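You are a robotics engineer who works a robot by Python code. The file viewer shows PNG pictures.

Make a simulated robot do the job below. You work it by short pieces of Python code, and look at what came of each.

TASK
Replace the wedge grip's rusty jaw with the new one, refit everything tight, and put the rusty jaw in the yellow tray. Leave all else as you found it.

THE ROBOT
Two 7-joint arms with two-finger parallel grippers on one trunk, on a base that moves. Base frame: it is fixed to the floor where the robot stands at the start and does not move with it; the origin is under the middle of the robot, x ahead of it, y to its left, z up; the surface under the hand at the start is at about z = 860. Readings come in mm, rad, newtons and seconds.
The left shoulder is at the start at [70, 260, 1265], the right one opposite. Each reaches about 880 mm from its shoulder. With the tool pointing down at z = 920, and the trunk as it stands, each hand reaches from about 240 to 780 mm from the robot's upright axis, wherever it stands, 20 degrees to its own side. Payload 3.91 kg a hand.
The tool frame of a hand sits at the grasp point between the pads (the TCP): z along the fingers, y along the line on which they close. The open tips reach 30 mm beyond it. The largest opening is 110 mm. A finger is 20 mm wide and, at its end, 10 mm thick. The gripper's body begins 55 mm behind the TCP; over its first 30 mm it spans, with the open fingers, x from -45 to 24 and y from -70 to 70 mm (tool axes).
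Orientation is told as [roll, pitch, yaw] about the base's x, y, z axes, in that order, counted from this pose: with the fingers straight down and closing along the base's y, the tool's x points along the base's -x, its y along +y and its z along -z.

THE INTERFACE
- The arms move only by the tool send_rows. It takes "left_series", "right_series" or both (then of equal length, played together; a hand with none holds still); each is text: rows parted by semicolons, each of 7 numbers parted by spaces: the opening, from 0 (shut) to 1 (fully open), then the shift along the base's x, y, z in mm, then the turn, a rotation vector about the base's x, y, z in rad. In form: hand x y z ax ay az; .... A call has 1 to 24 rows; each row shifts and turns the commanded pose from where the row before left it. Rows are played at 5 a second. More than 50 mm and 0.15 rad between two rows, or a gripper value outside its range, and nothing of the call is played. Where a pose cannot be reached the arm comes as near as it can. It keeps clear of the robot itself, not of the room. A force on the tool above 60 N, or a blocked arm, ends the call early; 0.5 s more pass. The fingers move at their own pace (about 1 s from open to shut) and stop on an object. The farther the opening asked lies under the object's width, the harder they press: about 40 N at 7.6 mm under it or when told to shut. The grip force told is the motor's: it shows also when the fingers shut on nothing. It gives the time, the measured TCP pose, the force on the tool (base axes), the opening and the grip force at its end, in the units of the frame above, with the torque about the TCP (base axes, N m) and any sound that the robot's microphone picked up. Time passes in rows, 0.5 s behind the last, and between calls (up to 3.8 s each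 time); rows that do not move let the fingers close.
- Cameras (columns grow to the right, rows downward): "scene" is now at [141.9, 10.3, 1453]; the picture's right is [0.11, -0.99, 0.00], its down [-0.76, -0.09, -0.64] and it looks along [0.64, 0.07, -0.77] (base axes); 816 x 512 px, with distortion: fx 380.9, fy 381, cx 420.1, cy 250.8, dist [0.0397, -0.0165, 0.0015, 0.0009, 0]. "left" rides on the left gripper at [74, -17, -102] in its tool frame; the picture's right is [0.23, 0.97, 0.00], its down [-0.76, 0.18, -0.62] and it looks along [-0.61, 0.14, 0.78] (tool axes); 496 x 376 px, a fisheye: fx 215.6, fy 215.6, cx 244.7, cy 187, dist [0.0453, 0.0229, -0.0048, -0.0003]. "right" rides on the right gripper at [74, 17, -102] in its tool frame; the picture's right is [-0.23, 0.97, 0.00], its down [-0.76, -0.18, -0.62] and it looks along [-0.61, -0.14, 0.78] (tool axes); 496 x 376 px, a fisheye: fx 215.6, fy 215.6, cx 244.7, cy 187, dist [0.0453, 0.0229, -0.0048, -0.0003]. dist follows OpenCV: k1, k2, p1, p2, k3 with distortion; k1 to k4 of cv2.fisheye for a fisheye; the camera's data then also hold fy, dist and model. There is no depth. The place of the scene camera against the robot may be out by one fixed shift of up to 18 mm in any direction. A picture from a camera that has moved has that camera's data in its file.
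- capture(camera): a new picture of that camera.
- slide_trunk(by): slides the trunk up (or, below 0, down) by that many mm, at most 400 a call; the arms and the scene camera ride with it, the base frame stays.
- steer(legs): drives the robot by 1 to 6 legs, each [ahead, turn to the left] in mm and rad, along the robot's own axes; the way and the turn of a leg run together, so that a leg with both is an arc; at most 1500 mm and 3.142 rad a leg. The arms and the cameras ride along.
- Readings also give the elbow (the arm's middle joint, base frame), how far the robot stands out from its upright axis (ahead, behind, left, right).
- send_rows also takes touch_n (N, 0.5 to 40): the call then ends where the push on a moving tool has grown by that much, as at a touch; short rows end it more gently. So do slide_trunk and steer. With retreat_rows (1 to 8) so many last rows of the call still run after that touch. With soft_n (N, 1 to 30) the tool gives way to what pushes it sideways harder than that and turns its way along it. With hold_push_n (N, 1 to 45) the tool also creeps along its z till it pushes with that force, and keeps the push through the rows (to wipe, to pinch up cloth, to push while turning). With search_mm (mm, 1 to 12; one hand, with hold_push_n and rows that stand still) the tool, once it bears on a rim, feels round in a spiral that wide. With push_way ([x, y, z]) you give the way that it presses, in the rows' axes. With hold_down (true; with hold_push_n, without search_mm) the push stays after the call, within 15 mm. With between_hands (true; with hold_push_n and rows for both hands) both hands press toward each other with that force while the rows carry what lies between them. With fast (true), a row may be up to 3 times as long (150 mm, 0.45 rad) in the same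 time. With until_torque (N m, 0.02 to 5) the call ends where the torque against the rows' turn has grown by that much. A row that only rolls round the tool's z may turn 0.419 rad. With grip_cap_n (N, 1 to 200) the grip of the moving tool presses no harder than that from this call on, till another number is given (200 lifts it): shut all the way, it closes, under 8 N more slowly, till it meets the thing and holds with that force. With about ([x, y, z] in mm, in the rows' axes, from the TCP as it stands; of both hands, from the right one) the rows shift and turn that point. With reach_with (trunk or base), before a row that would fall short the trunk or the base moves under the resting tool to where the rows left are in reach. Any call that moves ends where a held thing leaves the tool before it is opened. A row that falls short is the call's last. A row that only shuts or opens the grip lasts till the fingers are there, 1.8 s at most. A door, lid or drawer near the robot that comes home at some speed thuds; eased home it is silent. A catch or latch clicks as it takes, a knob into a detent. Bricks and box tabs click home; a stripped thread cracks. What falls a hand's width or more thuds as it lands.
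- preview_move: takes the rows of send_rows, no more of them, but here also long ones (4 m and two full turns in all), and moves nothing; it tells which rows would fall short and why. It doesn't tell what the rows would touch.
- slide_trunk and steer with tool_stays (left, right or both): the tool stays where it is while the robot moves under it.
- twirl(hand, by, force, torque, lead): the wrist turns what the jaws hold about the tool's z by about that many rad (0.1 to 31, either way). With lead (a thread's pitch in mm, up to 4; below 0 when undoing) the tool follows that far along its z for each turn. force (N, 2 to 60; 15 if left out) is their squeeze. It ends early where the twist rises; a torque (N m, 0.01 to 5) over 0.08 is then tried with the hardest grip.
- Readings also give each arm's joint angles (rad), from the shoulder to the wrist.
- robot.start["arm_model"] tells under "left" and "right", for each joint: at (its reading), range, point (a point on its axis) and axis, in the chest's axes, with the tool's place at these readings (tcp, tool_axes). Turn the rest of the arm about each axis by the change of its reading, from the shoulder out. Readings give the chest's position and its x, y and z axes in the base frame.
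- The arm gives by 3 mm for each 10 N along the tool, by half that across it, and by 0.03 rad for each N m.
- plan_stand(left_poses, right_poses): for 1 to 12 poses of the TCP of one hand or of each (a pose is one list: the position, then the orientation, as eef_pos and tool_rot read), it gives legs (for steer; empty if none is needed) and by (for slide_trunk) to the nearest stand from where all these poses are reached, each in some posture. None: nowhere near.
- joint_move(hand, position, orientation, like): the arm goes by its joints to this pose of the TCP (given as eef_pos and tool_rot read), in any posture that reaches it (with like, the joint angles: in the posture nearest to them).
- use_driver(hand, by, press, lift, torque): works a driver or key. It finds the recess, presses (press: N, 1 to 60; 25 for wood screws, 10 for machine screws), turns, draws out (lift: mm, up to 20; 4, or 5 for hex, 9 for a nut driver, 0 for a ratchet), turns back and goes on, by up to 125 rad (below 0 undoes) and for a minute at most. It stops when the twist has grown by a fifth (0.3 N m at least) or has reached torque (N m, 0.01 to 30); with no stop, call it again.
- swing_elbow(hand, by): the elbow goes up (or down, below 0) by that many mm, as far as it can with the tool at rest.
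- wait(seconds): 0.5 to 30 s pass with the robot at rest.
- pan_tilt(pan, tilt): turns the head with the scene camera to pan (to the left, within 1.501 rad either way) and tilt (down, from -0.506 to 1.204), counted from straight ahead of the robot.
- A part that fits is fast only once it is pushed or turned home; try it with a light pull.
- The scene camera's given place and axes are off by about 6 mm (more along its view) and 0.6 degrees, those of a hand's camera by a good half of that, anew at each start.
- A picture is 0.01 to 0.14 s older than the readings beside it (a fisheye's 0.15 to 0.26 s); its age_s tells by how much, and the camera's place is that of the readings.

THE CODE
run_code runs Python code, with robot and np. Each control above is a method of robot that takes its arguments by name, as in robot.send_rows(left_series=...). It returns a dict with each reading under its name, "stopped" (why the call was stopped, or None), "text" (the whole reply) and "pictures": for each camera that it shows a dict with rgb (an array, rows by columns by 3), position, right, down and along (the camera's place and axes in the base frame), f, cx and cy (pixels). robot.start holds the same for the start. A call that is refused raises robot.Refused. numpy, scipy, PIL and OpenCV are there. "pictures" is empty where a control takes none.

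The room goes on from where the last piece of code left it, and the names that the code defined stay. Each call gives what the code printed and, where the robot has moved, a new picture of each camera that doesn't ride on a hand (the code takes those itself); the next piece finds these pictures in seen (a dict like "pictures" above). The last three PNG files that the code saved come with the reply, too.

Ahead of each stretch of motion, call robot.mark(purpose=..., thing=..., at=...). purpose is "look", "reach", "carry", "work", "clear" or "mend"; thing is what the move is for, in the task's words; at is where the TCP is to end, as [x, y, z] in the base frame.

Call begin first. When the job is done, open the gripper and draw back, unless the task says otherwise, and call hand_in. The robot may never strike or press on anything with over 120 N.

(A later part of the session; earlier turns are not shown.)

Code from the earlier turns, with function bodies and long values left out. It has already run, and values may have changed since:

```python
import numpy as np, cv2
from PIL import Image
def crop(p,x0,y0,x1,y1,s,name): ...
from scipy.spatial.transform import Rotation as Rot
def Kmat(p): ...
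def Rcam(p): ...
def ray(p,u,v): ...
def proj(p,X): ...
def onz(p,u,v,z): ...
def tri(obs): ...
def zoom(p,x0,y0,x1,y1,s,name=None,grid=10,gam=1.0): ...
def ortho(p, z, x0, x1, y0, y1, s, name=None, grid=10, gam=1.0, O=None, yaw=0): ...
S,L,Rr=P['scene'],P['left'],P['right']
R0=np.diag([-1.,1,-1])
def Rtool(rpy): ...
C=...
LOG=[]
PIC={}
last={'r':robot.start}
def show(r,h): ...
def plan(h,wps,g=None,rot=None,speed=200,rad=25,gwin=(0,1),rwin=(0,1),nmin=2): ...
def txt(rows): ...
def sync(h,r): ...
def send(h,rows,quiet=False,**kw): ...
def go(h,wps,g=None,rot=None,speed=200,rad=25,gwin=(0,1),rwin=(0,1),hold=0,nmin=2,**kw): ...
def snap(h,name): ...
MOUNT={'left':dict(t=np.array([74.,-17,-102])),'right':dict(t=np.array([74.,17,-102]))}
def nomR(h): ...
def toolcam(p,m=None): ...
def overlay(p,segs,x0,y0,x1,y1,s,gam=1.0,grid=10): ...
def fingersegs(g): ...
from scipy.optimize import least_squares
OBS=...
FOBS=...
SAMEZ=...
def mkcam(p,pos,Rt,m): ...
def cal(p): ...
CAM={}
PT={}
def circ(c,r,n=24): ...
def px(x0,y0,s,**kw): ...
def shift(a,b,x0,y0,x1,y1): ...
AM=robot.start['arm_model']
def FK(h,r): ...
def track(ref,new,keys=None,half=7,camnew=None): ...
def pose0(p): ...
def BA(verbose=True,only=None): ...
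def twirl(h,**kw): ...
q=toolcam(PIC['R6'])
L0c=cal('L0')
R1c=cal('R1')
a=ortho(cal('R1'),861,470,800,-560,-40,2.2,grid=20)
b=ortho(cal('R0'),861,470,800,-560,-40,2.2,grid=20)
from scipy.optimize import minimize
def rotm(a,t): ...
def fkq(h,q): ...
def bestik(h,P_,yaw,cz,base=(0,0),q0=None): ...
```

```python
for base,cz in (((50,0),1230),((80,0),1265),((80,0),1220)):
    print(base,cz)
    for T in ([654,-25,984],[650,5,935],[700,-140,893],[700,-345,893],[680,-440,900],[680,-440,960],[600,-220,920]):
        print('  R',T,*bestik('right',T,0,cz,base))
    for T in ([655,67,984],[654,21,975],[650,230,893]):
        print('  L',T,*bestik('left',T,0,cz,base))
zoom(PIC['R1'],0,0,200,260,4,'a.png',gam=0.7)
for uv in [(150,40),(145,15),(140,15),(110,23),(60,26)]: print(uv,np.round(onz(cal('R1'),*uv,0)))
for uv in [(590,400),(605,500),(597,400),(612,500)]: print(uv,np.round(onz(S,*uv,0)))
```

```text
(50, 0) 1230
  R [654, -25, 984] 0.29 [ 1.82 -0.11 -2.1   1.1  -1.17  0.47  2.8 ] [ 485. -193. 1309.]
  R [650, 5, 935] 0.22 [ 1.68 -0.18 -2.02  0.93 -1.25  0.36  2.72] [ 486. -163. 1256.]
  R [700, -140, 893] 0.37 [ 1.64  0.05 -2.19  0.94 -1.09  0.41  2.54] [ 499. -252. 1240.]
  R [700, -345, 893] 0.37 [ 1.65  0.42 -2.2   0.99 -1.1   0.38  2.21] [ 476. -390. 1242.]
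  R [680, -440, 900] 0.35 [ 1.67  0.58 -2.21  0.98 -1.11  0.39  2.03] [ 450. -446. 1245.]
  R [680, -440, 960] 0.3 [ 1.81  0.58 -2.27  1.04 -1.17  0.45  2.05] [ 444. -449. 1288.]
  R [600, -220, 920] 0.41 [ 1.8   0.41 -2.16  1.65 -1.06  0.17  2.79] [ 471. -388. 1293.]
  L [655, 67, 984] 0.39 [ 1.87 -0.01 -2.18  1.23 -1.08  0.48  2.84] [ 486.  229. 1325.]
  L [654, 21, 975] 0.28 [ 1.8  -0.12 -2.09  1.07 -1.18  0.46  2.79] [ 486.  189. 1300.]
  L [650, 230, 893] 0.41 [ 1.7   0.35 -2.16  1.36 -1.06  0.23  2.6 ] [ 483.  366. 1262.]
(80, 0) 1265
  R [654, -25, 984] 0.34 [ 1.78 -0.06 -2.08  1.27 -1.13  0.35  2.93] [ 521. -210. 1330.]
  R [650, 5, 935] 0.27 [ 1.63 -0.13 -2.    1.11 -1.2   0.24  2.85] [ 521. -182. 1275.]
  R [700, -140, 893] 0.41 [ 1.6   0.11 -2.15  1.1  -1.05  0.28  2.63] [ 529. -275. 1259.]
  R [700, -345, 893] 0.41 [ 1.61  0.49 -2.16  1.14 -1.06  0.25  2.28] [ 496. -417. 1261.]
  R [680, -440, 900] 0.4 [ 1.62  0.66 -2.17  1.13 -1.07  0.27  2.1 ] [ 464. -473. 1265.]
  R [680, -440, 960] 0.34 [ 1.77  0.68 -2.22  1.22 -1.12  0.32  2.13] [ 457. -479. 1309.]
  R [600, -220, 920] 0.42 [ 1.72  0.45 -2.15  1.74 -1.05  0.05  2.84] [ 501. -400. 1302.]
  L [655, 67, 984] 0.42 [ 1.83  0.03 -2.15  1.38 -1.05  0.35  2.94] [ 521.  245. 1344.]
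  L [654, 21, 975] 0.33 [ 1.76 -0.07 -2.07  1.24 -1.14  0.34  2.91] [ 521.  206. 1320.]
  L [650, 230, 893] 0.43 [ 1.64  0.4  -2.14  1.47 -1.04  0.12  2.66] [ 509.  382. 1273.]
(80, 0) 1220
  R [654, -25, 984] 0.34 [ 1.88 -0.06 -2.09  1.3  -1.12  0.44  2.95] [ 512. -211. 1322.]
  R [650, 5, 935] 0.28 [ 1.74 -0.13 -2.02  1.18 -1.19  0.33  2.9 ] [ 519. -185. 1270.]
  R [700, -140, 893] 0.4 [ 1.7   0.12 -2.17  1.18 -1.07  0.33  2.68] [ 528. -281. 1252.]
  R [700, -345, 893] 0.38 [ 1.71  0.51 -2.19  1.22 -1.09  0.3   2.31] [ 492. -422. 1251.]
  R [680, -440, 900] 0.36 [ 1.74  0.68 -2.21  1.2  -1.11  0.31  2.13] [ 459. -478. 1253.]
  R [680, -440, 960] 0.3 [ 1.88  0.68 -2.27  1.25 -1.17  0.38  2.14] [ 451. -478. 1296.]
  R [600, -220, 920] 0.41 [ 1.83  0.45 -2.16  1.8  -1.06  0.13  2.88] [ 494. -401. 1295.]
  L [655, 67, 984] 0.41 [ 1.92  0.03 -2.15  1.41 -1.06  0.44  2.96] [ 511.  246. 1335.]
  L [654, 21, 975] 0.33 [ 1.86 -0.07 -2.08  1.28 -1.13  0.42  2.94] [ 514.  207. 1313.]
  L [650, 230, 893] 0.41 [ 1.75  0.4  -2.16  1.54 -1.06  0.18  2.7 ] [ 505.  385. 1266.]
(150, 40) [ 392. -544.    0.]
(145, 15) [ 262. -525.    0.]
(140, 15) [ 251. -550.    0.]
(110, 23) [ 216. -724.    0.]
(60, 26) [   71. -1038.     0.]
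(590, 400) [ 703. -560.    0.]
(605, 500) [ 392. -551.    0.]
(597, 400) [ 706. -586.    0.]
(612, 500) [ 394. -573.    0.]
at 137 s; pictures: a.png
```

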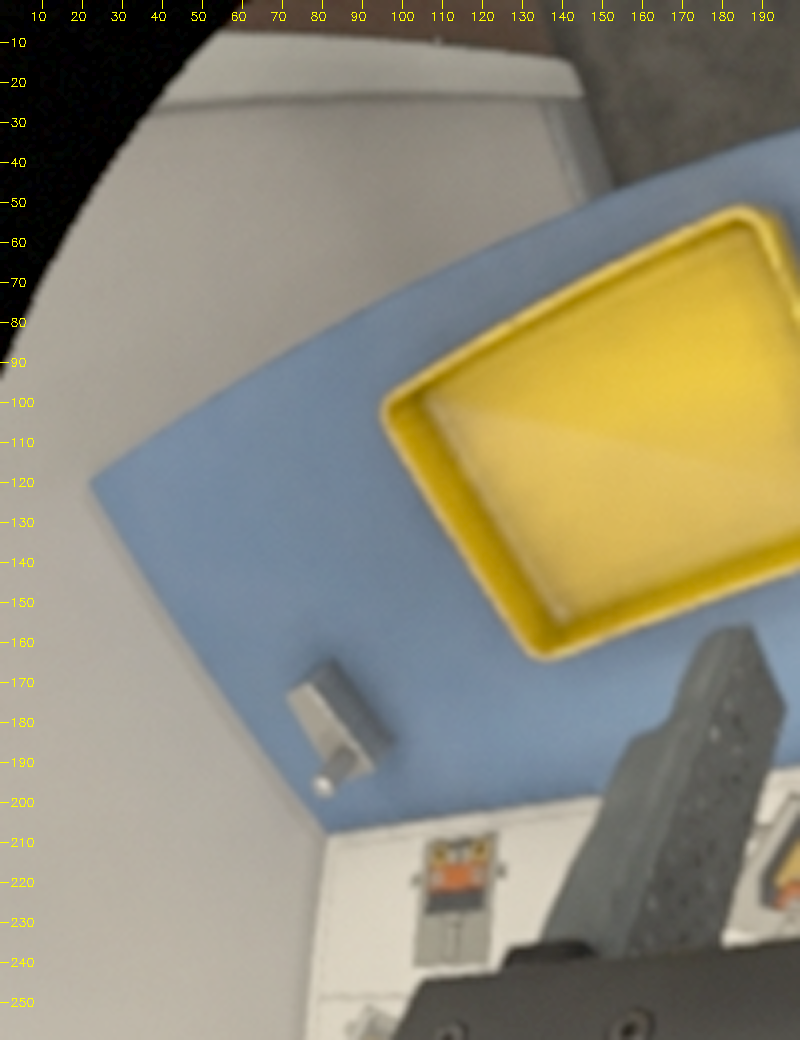

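```python
def plan(h,wps,g=None,rot=None,speed=200,rad=25,gwin=(0,1),rwin=(0,1),nmin=2,dyaw=None,rmax=0.14):
    c=C[h]; pts=[c['p']]+[np.array(w,float) for w in wps]
    dense=[pts[0]]
    for i in range(1,len(pts)-1):
        a,b,d=pts[i-1],pts[i],pts[i+1]
        la,ld=np.linalg.norm(b-a),np.linalg.norm(d-b)
        if la<1e-6 or ld<1e-6: continue
        rr=rad[i-1] if hasattr(rad,'__len__') else rad
        p0=b+(a-b)/la*min(rr,la/2); p2=b+(d-b)/ld*min(rr,ld/2)
        for t in np.linspace(0,1,12): dense.append((1-t)**2*p0+2*t*(1-t)*b+t*t*p2)
    dense.append(pts[-1]); dense=np.array(dense)
    s=np.r_[0,np.cumsum(np.linalg.norm(np.diff(dense,axis=0),axis=1))]; Ltot=s[-1]
    r1=c['r'] if rot is None else Rot.from_euler('xyz',rot)
    dr=(r1*c['r'].inv()).as_rotvec()
    tilt=np.zeros(3)
    if dyaw is not None:   # long way about z, then the small rest
        rest=(r1*(Rot.from_rotvec([0,0,dyaw])*c['r']).inv()).as_rotvec() if rot is not None else np.zeros(3)
        dr=np.array([0,0,dyaw]); tilt=rest
    ang=np.linalg.norm(dr)
    n=int(max(nmin,np.ceil(Ltot*1.45/(speed*0.2)),np.ceil(ang*1.45/rmax/(rwin[1]-rwin[0]))))
    u=np.arange(n+1)/n; f=0.85*(3*u**2-2*u**3)+0.15*u
    pos=np.stack([np.interp(f*Ltot,s,dense[:,k]) for k in range(3)],1) if Ltot>1e-9 else np.repeat([pts[0]],n+1,0)
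    ur=np.clip((u-rwin[0])/(rwin[1]-rwin[0]),0,1); fr=0.85*(3*ur**2-2*ur**3)+0.15*ur
    g1=c['g'] if g is None else g/110.
    gg=c['g']+(g1-c['g'])*np.clip((u-gwin[0])/(gwin[1]-gwin[0]),0,1)
    rows=[np.r_[gg[i+1],pos[i+1]-pos[i],dr*(fr[i+1]-fr[i])] for i in range(n)]
    rows[-1][4:7]=(Rot.from_rotvec(tilt)*Rot.from_rotvec(rows[-1][4:7])).as_rotvec()
    return rows
def go(h,wps,g=None,rot=None,speed=200,rad=25,gwin=(0,1),rwin=(0,1),hold=0,nmin=2,dyaw=None,pre=None,**kw):
    rows=plan(h,wps,g,rot,speed,rad,gwin,rwin,nmin,dyaw,0.42 if kw.get('fast') else 0.14)
    if pre: rows=pre+rows
    rows+= [np.r_[rows[-1][0],np.zeros(6)]]*hold
    return send(h,rows,**kw)
robot.mark(purpose='carry',thing='right thumb nut, to the bench behind the tray',at=[695,-345,895])
r=go('right',[C['right']['p']+[0,0,32]],speed=70,grip_cap_n=20)
print(r['left_eef_pos'],r['right_eef_pos'],r['robot x, y, heading'],r['chest position'])
r=robot.steer(legs=[[40,0]]); last['r']=r; print(r['text'])
```

```text
right t 137.7 stop None pos [654.5, -24.9, 1027.1] cmd [ 653.8  -24.6 1026. ] rot [-0.003, 0.003, -0.788] F [0.2, 0.3, -0.5] T [-0.01, -0.04, 0.02] gap 27.1 gf 17.4
    right joints allow a turn about the tool's z of: [6.109, -0.349]
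[553.7, 220.8, 1088.0] [654.5, -24.9, 1027.1] [3.7, 2.2, -0.0] [0.4, -0.7, 1270.3]
t: 139.3
left_eef_pos: [597.1, 221.0, 1084.9]
left_tool_rot: [0.0, 0.003, -0.001]
left_wrist_force: [0.1, -0.1, 0.0]
left_wrist_torque: [-0.01, 0.02, 0.01]
left_finger_gap: 110.0
left_grip_force: 0.0
left_joint angles: [1.878, 0.475, -1.817, 1.634, -1.452, 0.267, 2.714]
left_elbow: [445.1, 405.8, 1372.3]
right_eef_pos: [696.7, -24.6, 1026.4]
right_tool_rot: [-0.006, 0.006, -0.789]
right_wrist_force: [0.2, 0.2, -0.4]
right_wrist_torque: [-0.01, 0.04, -0.02]
right_finger_gap: 27.1
right_grip_force: 17.2
right_joint angles: [1.874, -0.269, -2.562, 0.885, -0.773, 0.862, -2.552]
right_elbow: [461.8, -143.6, 1355.2]
trunk travel left (down, up): [-781.0, 159.0]
robot x, y, heading: [37.2, 2.9, 0.001]
stands out: [713.0, 284.0, 481.0, 330.0]
chest position: [44.0, 0.2, 1271.4]
chest axes: [[1.0, 0.0, -0.0025], [0.0, 1.0, -0.0004], [0.0025, 0.0004, 1.0]]
head pan, tilt: [0.112, 0.874]
at 139 s; pictures: scene
```

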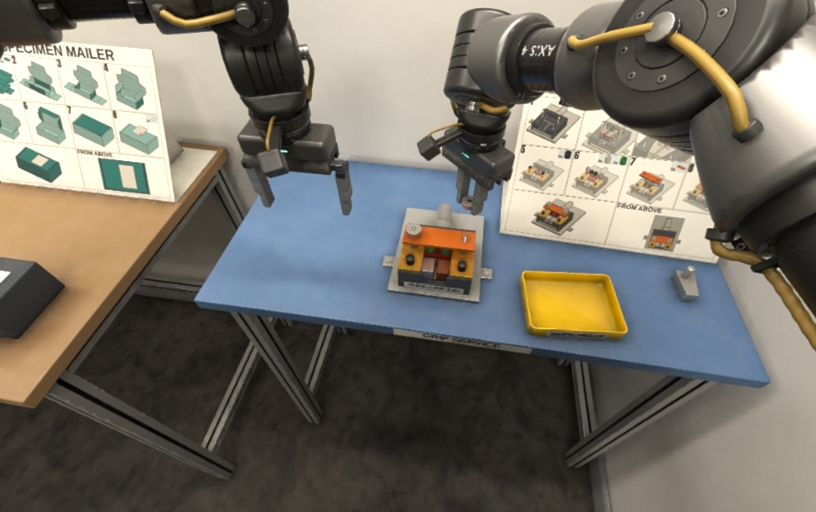

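```python
for h in C:
    sync(h,r); C[h]['r']=Rot.from_euler('xyz',r[h+'_tool_rot'])
r=go('right',[[695,-330,1015],[700,-345,906]],rot=[0,0,0],dyaw=-5.494,rwin=(0,0.8),rad=70,fast=True,hold=0)
print(r['right_joint angles'],r['right_elbow'],r['stands out'])
r=go('right',[[700,-345,890]],speed=30,touch_n=2.5)
p=snap('right','R7'); zoom(p,0,0,496,260,3,'a.png',gam=0.8,grid=20)
```

```text
right t 144.7 stop None pos [696.1, -345.8, 906.9] cmd [ 700. -345.  906.] rot [-0.002, -0.006, 0.005] F [0.0, 0.8, -0.9] T [-0.01, -0.02, -0.02] gap 27.1 gf 17.4
    right joints allow a turn about the tool's z of: [1.222, -5.411]
[1.531, 0.398, -2.019, 0.827, -1.189, 0.276, 2.058] [468.4, -379.7, 1245.2] [707.0, 284.0, 480.0, 459.0]
right t 146.3 stop stopped in row 4 (right hand): the force on the tool changed by as much as was asked; the commanded pose now lies on the row's line, as far along as the tool got pos [696.2, -343.9, 891.4] cmd [ 696.2 -343.9  891.4] rot [-0.002, -0.008, 0.003] F [-0.5, 0.4, 0.3] T [0.0, 0.05, -0.01] gap 27.1 gf 17.1
    right joints allow a turn about the tool's z of: [1.396, -5.411] | stopped in row 4 (right hand): the force on the tool changed by as much as was asked; the commanded pose now lies on the row's line, as far along as the tool got
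at 146 s; pictures: scene, a.png
```

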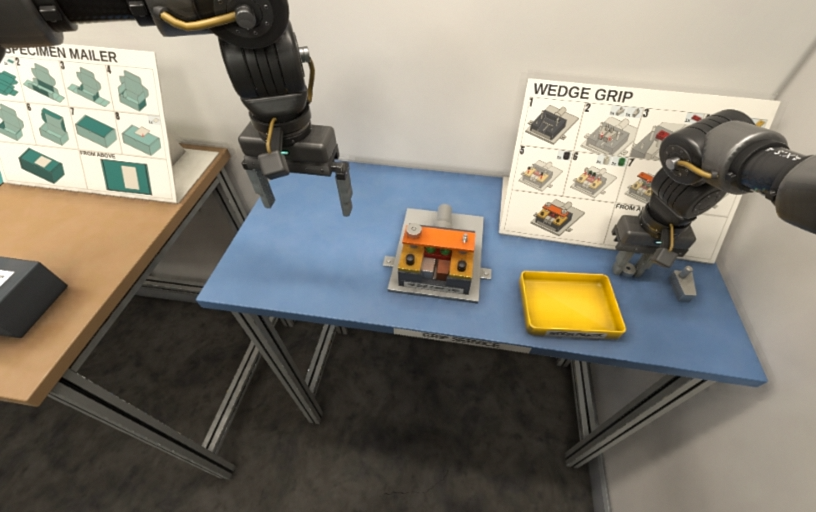

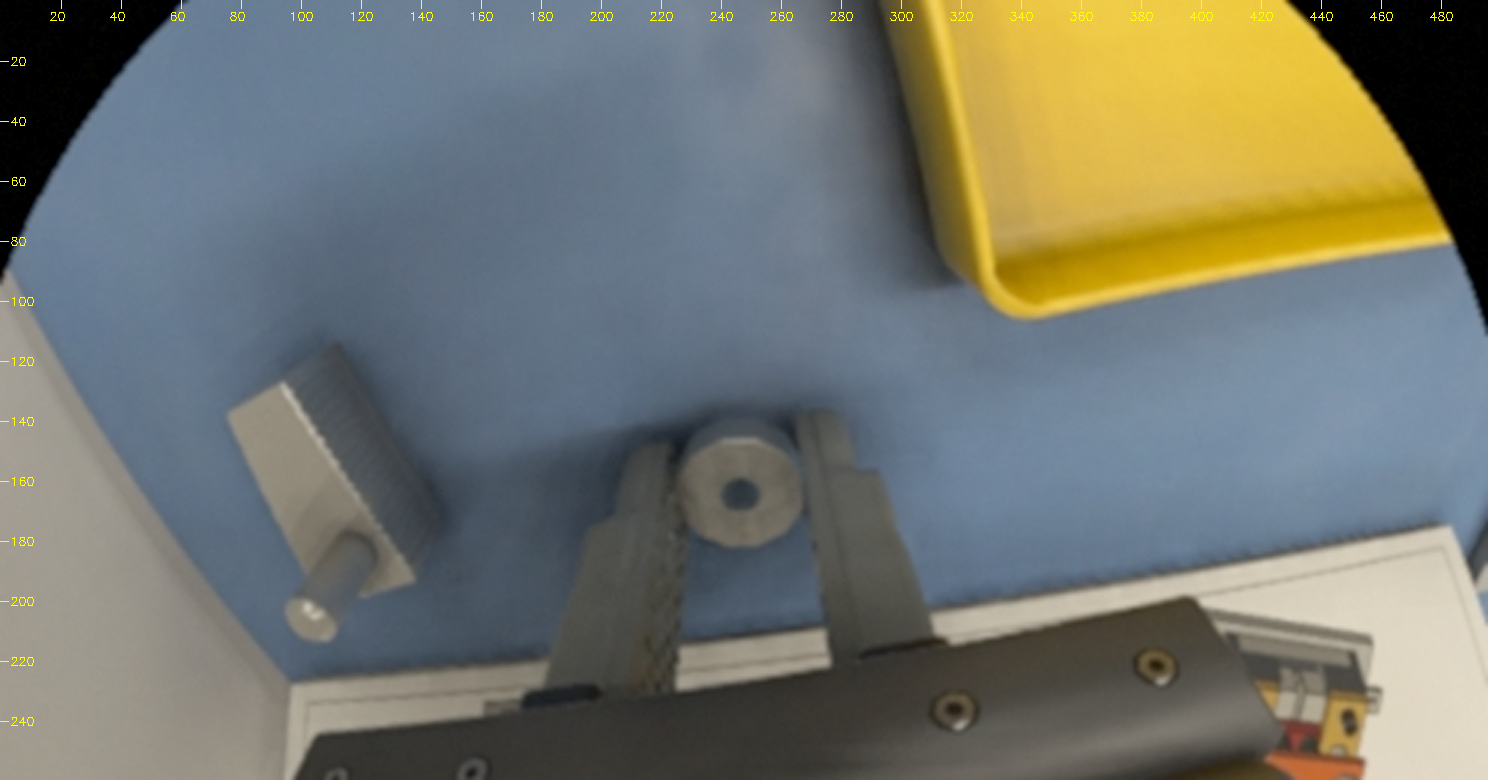

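```python
SPOT={'nutR':np.array([696.2,-344.3,891.4])}
C['right']['r']=Rot.from_euler('xyz',[-0.002,-0.007,0.004]); C['right']['p']=SPOT['nutR'].copy(); PIC['R7']['cr']=C['right']['r']; PIC['R7']['cmd']=SPOT['nutR'].copy()
robot.mark(purpose='clear',thing='right thumb nut',at=[660,-230,1010])
def grip(h,g,n=1,**kw): return send(h,[np.r_[g/110.,np.zeros(6)]]*n,**kw)
r=grip('right',40,quiet=True)
r=go('right',[[696,-344,960],[660,-230,1010]],rot=[0,0,0],rad=40,hold=2,gwin=(0.3,1))
snap('right','R8')
print(r['left_eef_pos'],r['left_tool_rot'],r['chest position'],r['chest axes'])
for h_,c_,r_ in LOG[-4:]: print(r_['left_eef_pos'],r_['left_tool_rot'])
C['left']['p']=np.mean([x[2]['left_eef_pos'] for x in LOG[-4:]],0); C['left']['r']=Rot.from_euler('xyz',np.mean([x[2]['left_tool_rot'] for x in LOG[-4:]],0))
snap('left','L1')
robot.mark(purpose='reach',thing='left thumb nut of the wedge grip',at=[655,67,986])
r=go('left',[[650,75,1055],[655,67,1018]],g=42,rot=[0,0,0],speed=170,hold=2)
p=snap('left','L2'); zoom(p,90,10,340,230,5,'a.png',grid=10)
zoom(PIC['L1'],0,30,250,230,5,'b.png',grid=10)
```

```text
right t 149.1 stop None pos [659.7, -230.8, 1009.9] cmd [ 660. -230. 1010.] rot [0.005, 0.002, -0.006] F [0.5, 0.1, -0.6] T [0.02, 0.02, 0.0] gap 40.0 gf 0.0
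    left_mean force: [0.33, 0.24, -0.05] | right_mean force: [0.21, 0.27, -0.06] | right joints allow a turn about the tool's z of: [0.524, -5.76]
[594.3, 220.0, 1086.2] [-0.001, -0.001, 0.0] [39.2, -0.1, 1263.0] [[1.0, 0.0001, -0.0003], [-0.0001, 1.0, 0.0003], [0.0003, -0.0003, 1.0]]
[594.1, 220.1, 1086.2] [-0.001, -0.001, 0.0]
[594.0, 220.3, 1086.1] [-0.001, -0.001, 0.0]
[594.1, 220.4, 1086.1] [-0.001, -0.001, 0.0]
[594.3, 220.0, 1086.2] [-0.001, -0.001, 0.0]
left t 151.4 stop None pos [655.3, 68.2, 1017.2] cmd [ 655.   67. 1018.] rot [-0.001, -0.001, 0.0] F [-0.2, -0.4, -0.4] T [0.01, 0.02, 0.0] gap 42.0 gf 0.0
    left_mean force: [0.57, 0.01, -0.07] | right_mean force: [0.21, -0.04, -0.26] | left joints allow a turn about the tool's z of: [6.109, -0.349]
at 151 s; pictures: scene, a.png, b.png
```

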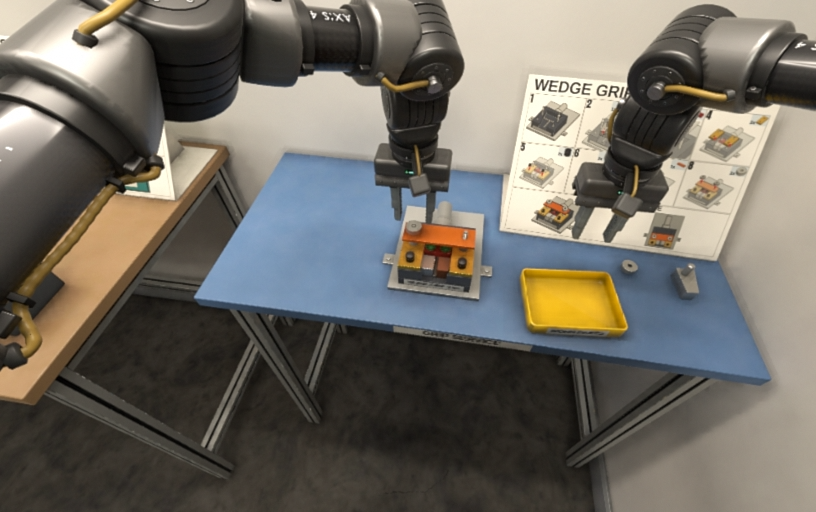

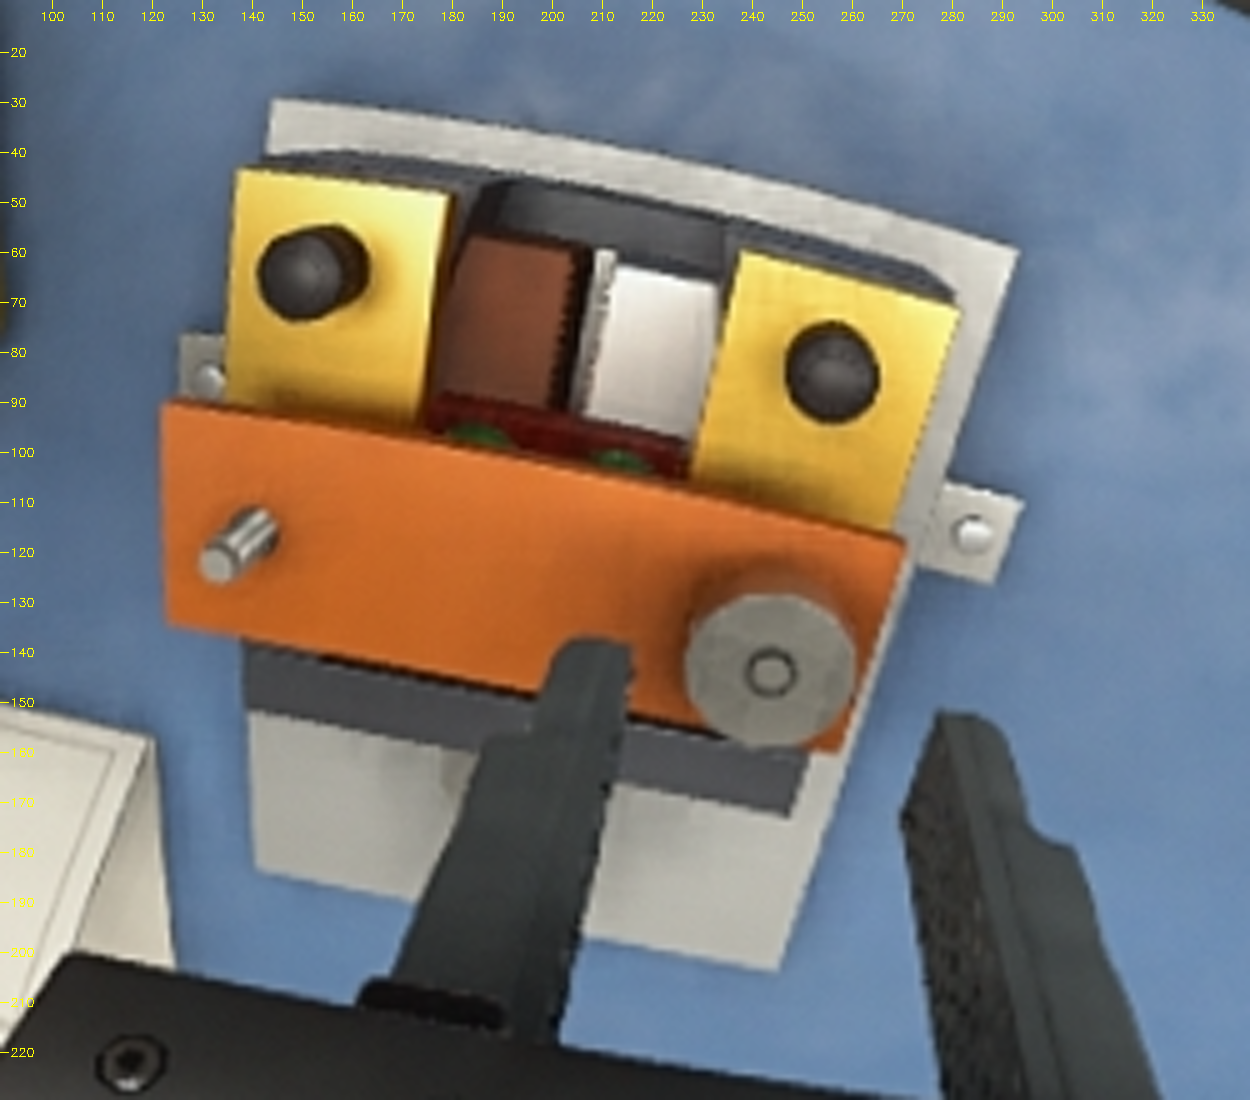

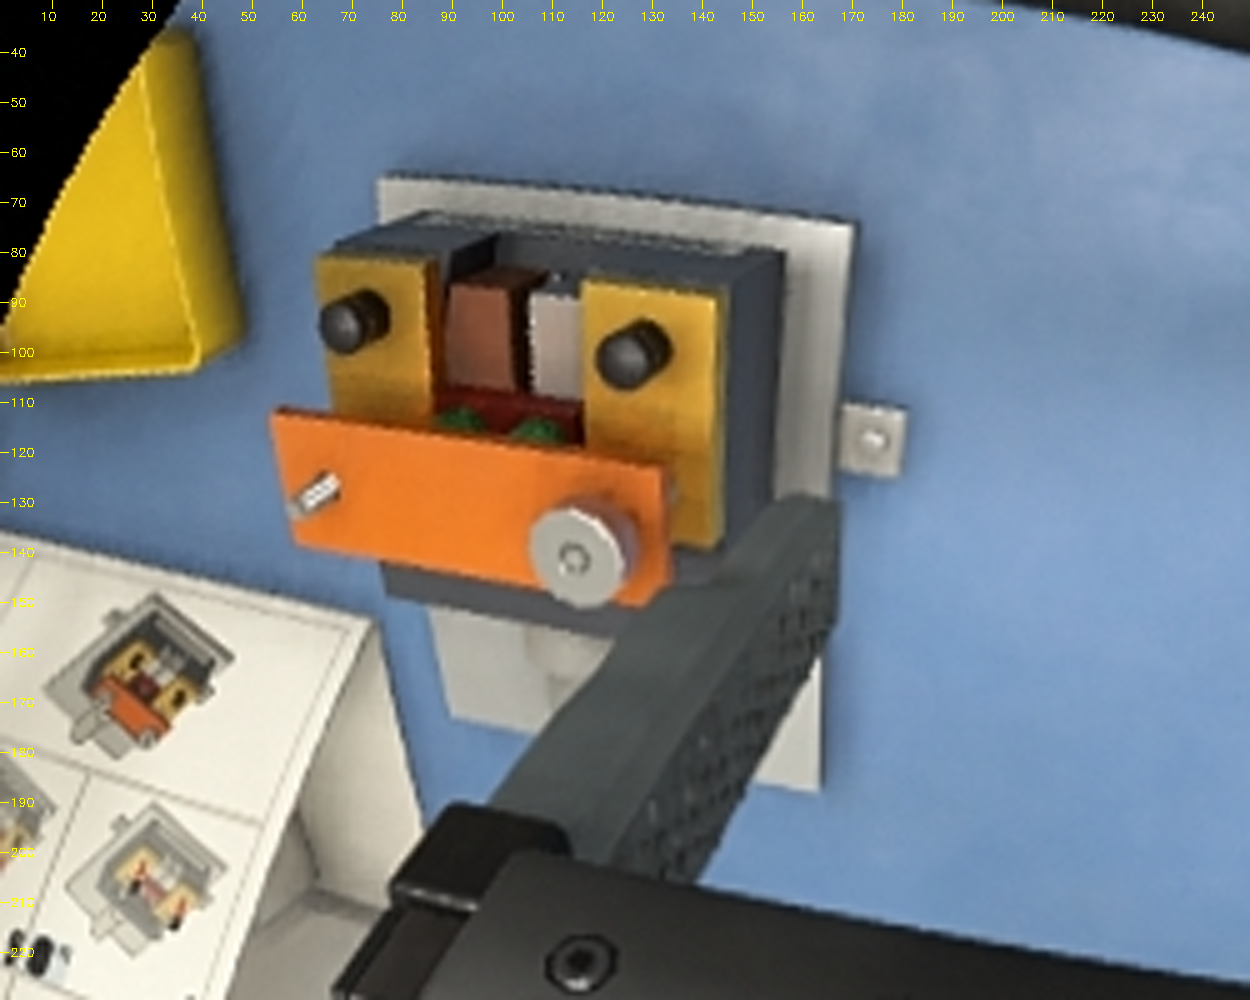

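```python
OBS['L2']=px(90,10,5,nutL=(771,672),studR=(217,565),capR=(300,277),capL=(832,376),tabL=(974,533),tabR=(209,380),bNR=(272,98),bNL=(1019,252),bFR=(256,868),bFL=(779,971),yRo=(237,168),yRi=(448,194),yLi=(740,251),yLo=(958,308),oNR=(162,405),oNL=(906,543),oFR=(167,625),oFL=(838,755),sNi=(616,264),sNo=(718,283),hFR=(244,710),hFL=(790,819))
OBS['L1']=px(0,30,5,nutL=(574,559),studR=(297,506),capR=(342,327),capL=(622,363),tabL=(873,439),bNR=(377,179),bNL=(853,227),bFR=(450,716),bFL=(820,792),yRo=(315,258),yRi=(428,264),yLi=(581,282),yLo=(718,296),oNR=(271,413),oNL=(661,470),oFR=(295,545),oFL=(645,606),sNi=(530,291),hFR=(386,598))
FOBS+=[('L2',-1,1,215.7,138.3),('L2',1,1,277.1,151.7),('L2',1,-1,269.3,173.7)]
SAMEZ[4]=['oNR','oNL']; SAMEZ+=[['oFR','oFL'],['hFR','hFL']]
BA()
```

```text
cost 180.68640062639582 448
L [ 1.41  0.39 -1.7 ] [-0.003  -0.0043 -0.    ] R [-1.46 -0.73  2.34] [-0.0023 -0.0012 -0.0058] [ 1.68  0.4   9.44 29.97]
R2 [ 0.34 -0.44 -1.21] [-0.0011  0.0009  0.0007]
R1 [0.81 1.26 0.18] [-0.0003  0.0001 -0.0002]
R0 [0.32 0.12 0.21] [ 0.0016 -0.0007 -0.0013]
L0 [ 0.26 -0.24  0.38] [-0.001  -0.0011  0.0004]
R3 [-0.23 -0.28  1.17] [ 0.0003 -0.0003  0.0003]
R3b [-0.13 -0.13 -0.03] [-0.0002 -0.0005  0.0001]
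R5 [ 0.2   0.22 -0.17] [-0.     -0.0008 -0.0009]
R6 [-0.09 -0.52 -0.22] [-0.0002 -0.0001 -0.0001]
L2 [-0.35 -0.2  -0.5 ] [ 0.0002  0.0016 -0.0002]
L1 [-0.31  0.55  0.03] [ 0.0005  0.0004 -0.0004]
bFL [804.9 103.3 868.2] [0.9 0.6 1. ]
bFR [802.2 -66.8 868.2] [0.9 0.6 1. ]
bNL [586.3 106.8 868.2] [0.5 0.4 1. ]
bNR [583.7 -62.9 868.2] [0.4 0.4 1. ]
capL [613.4  67.7 935.8] [0.4 0.3 0.9]
capR [611.7 -24.1 935.8] [0.4 0.3 0.9]
hFR [714.6 -45.5 913.9] [0.5 0.4 1. ]
nutL [655.2  66.8 966.7] [0.4 0.3 0.8]
nutR [653.9 -24.9 966.7] [0.5 0.3 0.9]
oFL [676.1  83.8 951.1] [0.7 0.6 1. ]
oFR [674.9 -43.3 950.7] [0.5 0.3 0.9]
oNL [634.7  85.3 951.2] [0.4 0.4 0.9]
oNR [632.8 -42.3 951.2] [0.4 0.3 0.8]
sNi [605.   25.7 911.9] [0.4 0.3 1. ]
sNo [605.2  45.4 912. ] [0.4 0.3 1. ]
studR [654.5 -25.9 964.3] [1.  1.1 2. ]
tabL [655.2 118.4 864. ] [0.6 0.5 1.1]
tabR [652.5 -76.3 864. ] [0.5 0.4 1. ]
yLi [597.3  48.  922. ] [0.4 0.3 0.9]
yLo [597.8  88.  921.9] [0.4 0.4 0.9]
yRi [596.2  -3.8 922.1] [0.4 0.3 0.9]
yRo [596.1 -43.8 922.2] [0.4 0.3 0.9]
R6 {'hFR': [-12.7, -5.8]}
L1 {'yRi': [-1.0, -0.0], 'oFL': [3.6, 0.5]}
[[0.1, 0.2], [0.3, 0.1], [0.0, -0.2], [-0.1, 0.1], [-0.1, -0.1], [0.1, -0.1], [-0.2, -0.3], [0.1, 0.0], [-0.2, 0.4], [0.2, 0.1], [-0.4, 0.6], [0.1, 0.3], [-0.0, -0.4], [0.1, -1.0]]
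at 151 s; pictures: none, as the robot has not moved
```

```python
del OBS['R6']['hFR']; del OBS['L1']['oFL']
r=go('left',[[655.2,66.7,985.5]],g=40,rot=[0,0,-2.9],dyaw=-2.9,rwin=(0,0.8),fast=True,hold=2)
p=snap('left','L3')
q=cal('L3'); a=overlay(q,circ(PT['nutL'],14)+circ(PT['nutL'],4)+circ(PT['nutR'],3),150,20,420,230,5,gam=0.8); Image.fromarray(a).save('a.png')
```

```text
left t 154.5 stop None pos [654.1, 67.1, 985.6] cmd [655.2  66.7 985.5] rot [-0.001, 0.002, -2.901] F [0.2, -0.1, 0.2] T [-0.02, 0.0, 0.01] gap 39.9 gf 0.1
    left_mean force: [0.07, 0.35, -0.37] | right_mean force: [-0.18, 0.15, -0.04] | left joints allow a turn about the tool's z of: [3.142, -3.316]
at 155 s; pictures: scene, a.png
```

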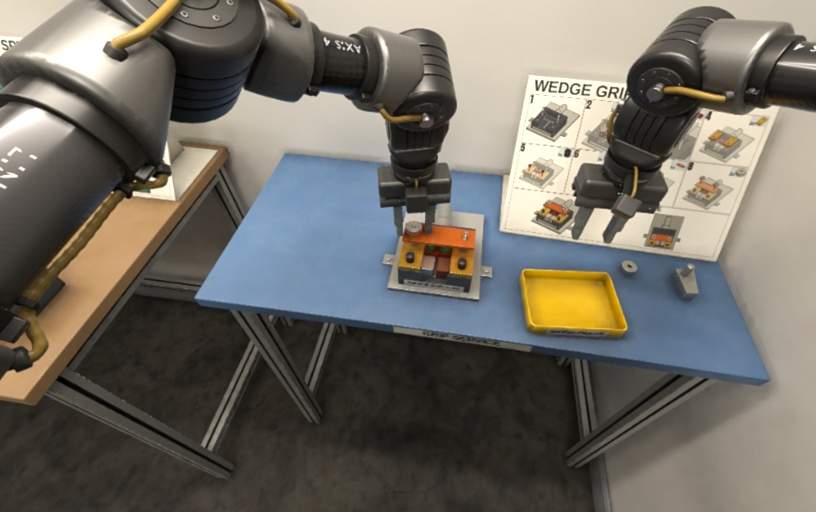

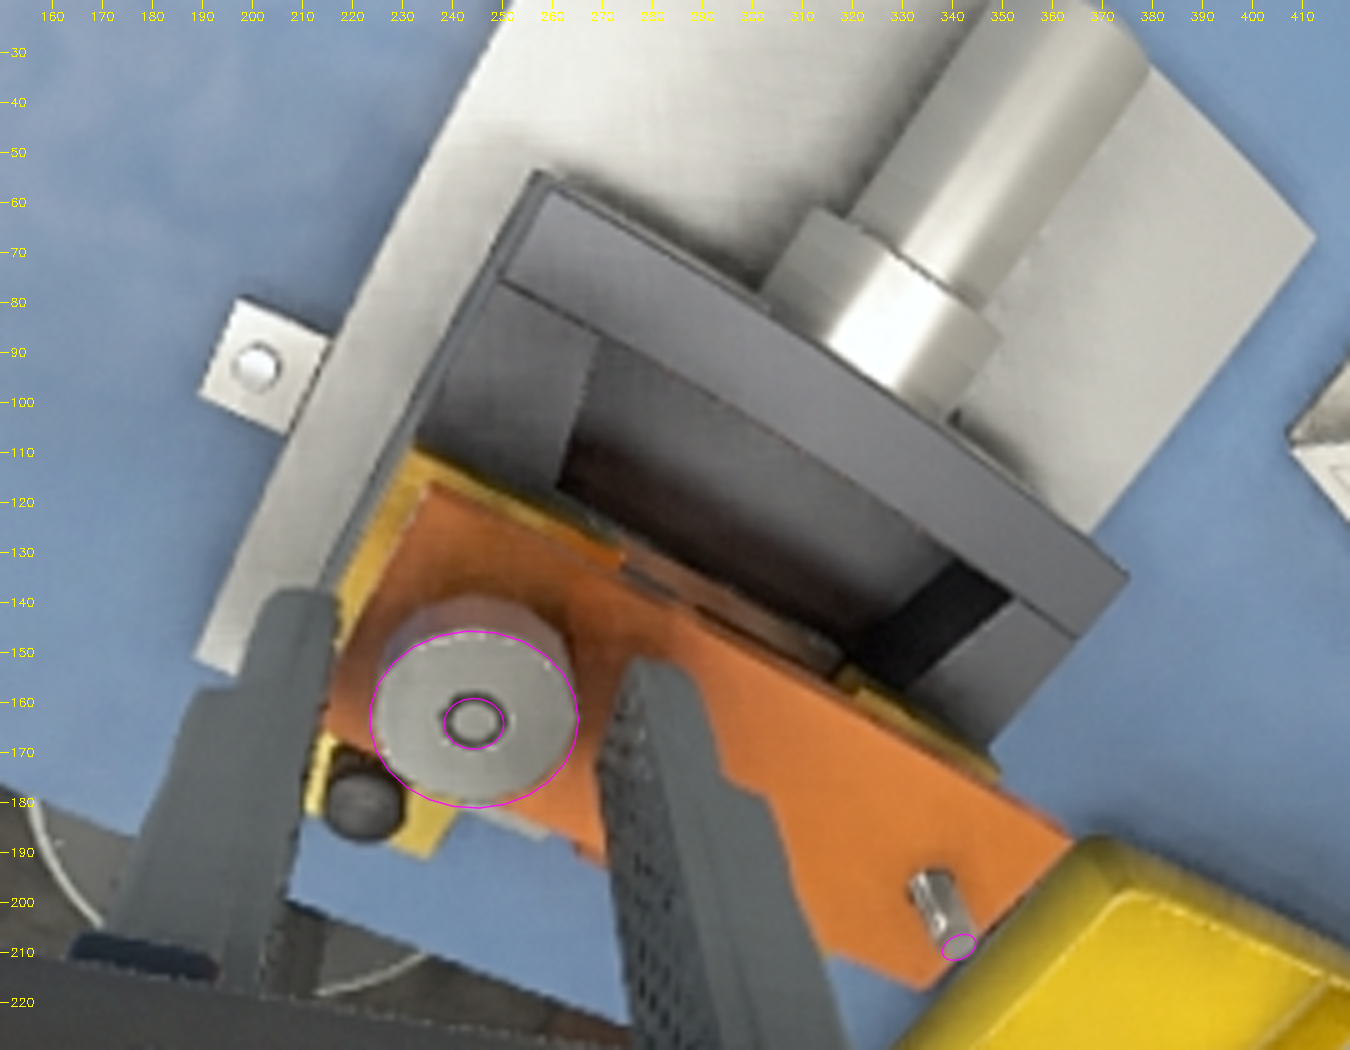

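```python
OBS['L3']=px(150,20,5,nutL=(474,718),studR=(959,946),tabL=(256,366),bFR=(1316,237),bNL=(192,657),hFR=(1128,580),capL=(364,807),yLi=(427,859),sNi=(545,838),oNR=(925,992),oFL=(428,487),oFR=(1075,843))
BA(only=['nutR','nutL','studR','capR','capL','oNR','oFL','oFR','oNL'])
robot.mark(purpose='work',thing='unscrew the left thumb nut',at=[655.2,66.7,993])
r=twirl('left',by=-31,force=25,torque=0.6,lead=-1.1)
print(r['left_joint angles'])
p=snap('left','L4'); zoom(p,100,20,400,230,4,'a.png',gam=0.8)
```

```text
cost 84.81316828107101 474
L [ 1.32  0.34 -1.43] [-0.0024 -0.0039 -0.0001] R [-1.55 -0.85  2.5 ] [-0.0013 -0.001  -0.0062] [ 1.53  0.3   9.42 29.95]
R2 [ 0.4  -0.44 -1.29] [-0.001   0.0008  0.0005]
R1 [0.85 1.27 0.02] [-0.0005  0.0001 -0.0003]
R0 [0.27 0.09 0.15] [ 0.001  -0.0005 -0.0013]
L0 [ 0.24 -0.2   0.49] [-0.001  -0.0011  0.0005]
R3 [-0.15 -0.25  1.08] [ 0.0004 -0.0001  0.0002]
R3b [-0.06 -0.1  -0.11] [-0.0001 -0.0004  0.    ]
R5 [ 0.38  0.28 -0.3 ] [ 0.     -0.001  -0.0013]
R6 [ 0.09 -0.32  0.33] [-0.0002 -0.0011  0.0005]
L2 [-0.32 -0.16 -0.31] [ 0.0003  0.0018 -0.0005]
L1 [-0.33  0.42  0.15] [ 0.0007  0.0002 -0.0006]
L3 [-0.19 -0.08 -0.34] [0.0001 0.0001 0.0002]
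capL [613.6  67.7 935.7] [0.3 0.3 0.7]
capR [611.8 -24.1 935.6] [0.3 0.3 0.7]
nutL [655.5  67.  966.3] [0.3 0.3 0.7]
nutR [654.1 -25.  966.3] [0.4 0.3 0.8]
oFL [676.9  84.6 950.8] [0.4 0.4 0.8]
oFR [674.9 -43.3 950.7] [0.4 0.3 0.7]
oNL [635.   85.3 951.1] [0.3 0.3 0.8]
oNR [632.9 -42.3 951.1] [0.3 0.3 0.7]
studR [653.8 -24.9 966. ] [0.4 0.5 0.8]
R5 {'oFR': [0.2, 1.0]}
L1 {'yRi': [-1.0, 0.0]}
[[0.1, 0.3], [0.3, 0.1], [0.0, -0.2], [-0.1, 0.1], [-0.1, -0.0], [0.1, -0.2], [-0.2, -0.4], [0.0, 0.0], [-0.3, 0.4], [0.2, 0.0], [-0.3, 0.6], [0.2, 0.3], [-0.0, -0.4], [0.1, -1.0]]
left t 215.5 stop None pos [656.9, 67.8, 986.0] cmd [656.9  67.8 986. ] rot [0.005, 0.008, 0.073] F [0.4, 0.0, 0.5] T [0.01, 0.01, -0.03] gap 41.1 gf 0.0
    left_mean force: [-0.22, -0.24, 0.12] | right_mean force: [0.03, 0.03, -0.07] | fingers rolled: -15.533 | strokes: 6
[1.607, 0.0, -1.735, 0.949, -1.464, 0.129, 2.597]
at 216 s; pictures: scene, a.png
```

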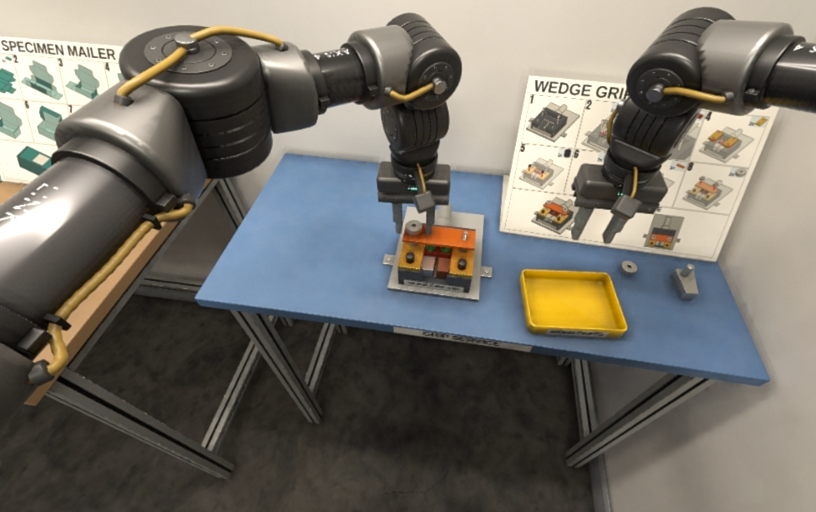

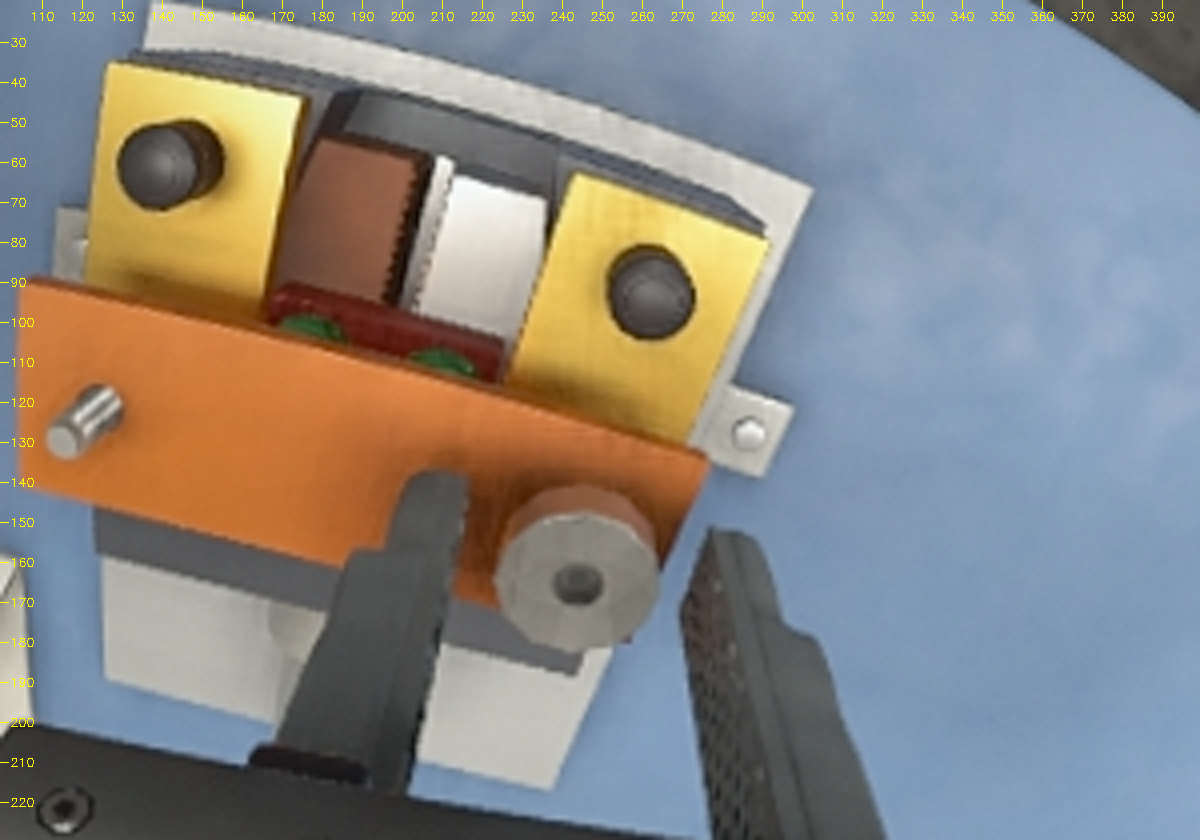

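```python
print(r['text']); print(FK('left',r))
print(bestik('left',[655,67,988],0,r['chest position'][2],(39.5,0)))
o=track('L2','L4',keys=['capR','capL','tabL','bNL','bFR','bFL','yRo','yRi','yLi','yLo','sNi','sNo','hFR'])
def pnp(name,o):
    p=PIC[name]; pos,Rt=pose0(p); ks=list(o)
    def f(d):
        c=mkcam(p,pos+d[:3],Rot.from_rotvec(d[3:]).as_matrix()@Rt,MOUNT[p['hand']])
        return np.r_[((proj(c,[PT[k] for k in ks])-np.array([o[k] for k in ks]))/0.4).ravel(),d[:3]/2,d[3:]/0.003]
    s=least_squares(f,np.zeros(6),loss='soft_l1'); d=s.x; Rn=Rot.from_rotvec(d[3:]).as_matrix()@Rt
    CAM[name]=mkcam(p,pos+d[:3],Rn,MOUNT[p['hand']])
    print('pnp',name,len(ks),'tcp',np.round(pos+d[:3],1),'rot',np.round(Rot.from_matrix(Rn@R0).as_euler('xyz'),4),'cmd',np.round(p['cmd'],1),'rms',np.round(np.sqrt(np.mean(s.fun[:-6]**2))*0.4,2))
    return pos+d[:3],Rn
pnp('L4',o)
```

```text
t: 215.5
left_eef_pos: [656.9, 67.8, 986.0]
left_tool_rot: [0.005, 0.008, 0.073]
left_wrist_force: [0.4, 0.0, 0.5]
left_mean force: [-0.22, -0.24, 0.12]
left_wrist_torque: [0.01, 0.01, -0.03]
left_finger_gap: 41.1
left_grip_force: 0.0
left_joint angles: [1.607, 0.0, -1.735, 0.949, -1.464, 0.129, 2.597]
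left_elbow: [487.2, 228.1, 1278.6]
right_eef_pos: [659.7, -230.7, 1010.3]
right_tool_rot: [0.005, 0.002, -0.006]
right_wrist_force: [0.6, -1.3, -0.5]
right_mean force: [0.03, 0.03, -0.07]
right_wrist_torque: [0.0, 0.02, -0.02]
right_finger_gap: 40.0
right_grip_force: 0.0
right_joint angles: [1.791, 0.353, -2.033, 1.285, -1.251, 0.309, 2.51]
right_elbow: [470.7, -364.9, 1333.0]
trunk travel left (down, up): [-779.0, 161.0]
robot x, y, heading: [36.7, 2.9, 0.001]
stands out: [674.0, 284.0, 323.0, 448.0]
chest position: [39.2, -1.3, 1268.3]
chest axes: [[1.0, 0.0002, -0.0002], [-0.0002, 1.0, 0.0001], [0.0002, -0.0001, 1.0]]
head pan, tilt: [0.112, 0.874]
fingers rolled: -15.533
strokes: 6
(array([654.8197527 ,  66.59993473, 988.04001617]), array([0.00300769, 0.0065997 , 0.07418871]))
(np.float64(0.37), array([ 1.78, -0.03, -2.17,  1.13, -1.1 ,  0.44,  2.78]), array([ 482.,  222., 1330.]))
pnp L4 12 tcp [655.4  66.8 987.8] rot [0.004  0.0065 0.0731] cmd [656.9  67.8 986. ] rms 0.31
at 216 s; pictures: none, as the robot has not moved
```

```python
def sync(h,r): C[h]['p']=0.5*np.array(r[h+'_eef_pos'],float)+0.5*FK(h,r)[0]
def twirl(h,**kw):
    r=robot.twirl(hand=h,**kw); last['r']=r; sync(h,r)
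    C[h]['r']=Rot.from_euler('xyz',r[h+'_tool_rot']); C[h]['g']=min(1,r[h+'_finger_gap']/110) if r[h+'_grip_force']<3 else 0
    LOG.append((h,C[h]['p'].copy(),r)); show(r,h); return r
r=twirl('left',by=-20,force=20,lead=-1.1)
print(r['left_joint angles'],r['left_elbow'])
p=snap('left','L5'); zoom(p,100,20,400,230,4,'a.png',gam=0.8)
```

```text
left t 290.7 stop it has come off its thread and is still held pos [655.9, 66.9, 996.2] cmd [656.1  66.6 996.6] rot [-0.012, 0.007, -1.66] F [-1.5, -0.3, -0.5] T [0.01, 0.01, 0.0] gap 25.3 gf 18.1
    fingers rolled: -13.98 | strokes: 7 | stopped: it has come off its thread and is still held
[1.74, -0.026, -2.021, 1.052, -1.265, 0.375, 1.004] [483.8, 221.4, 1313.9]
at 291 s; pictures: scene, a.png
```

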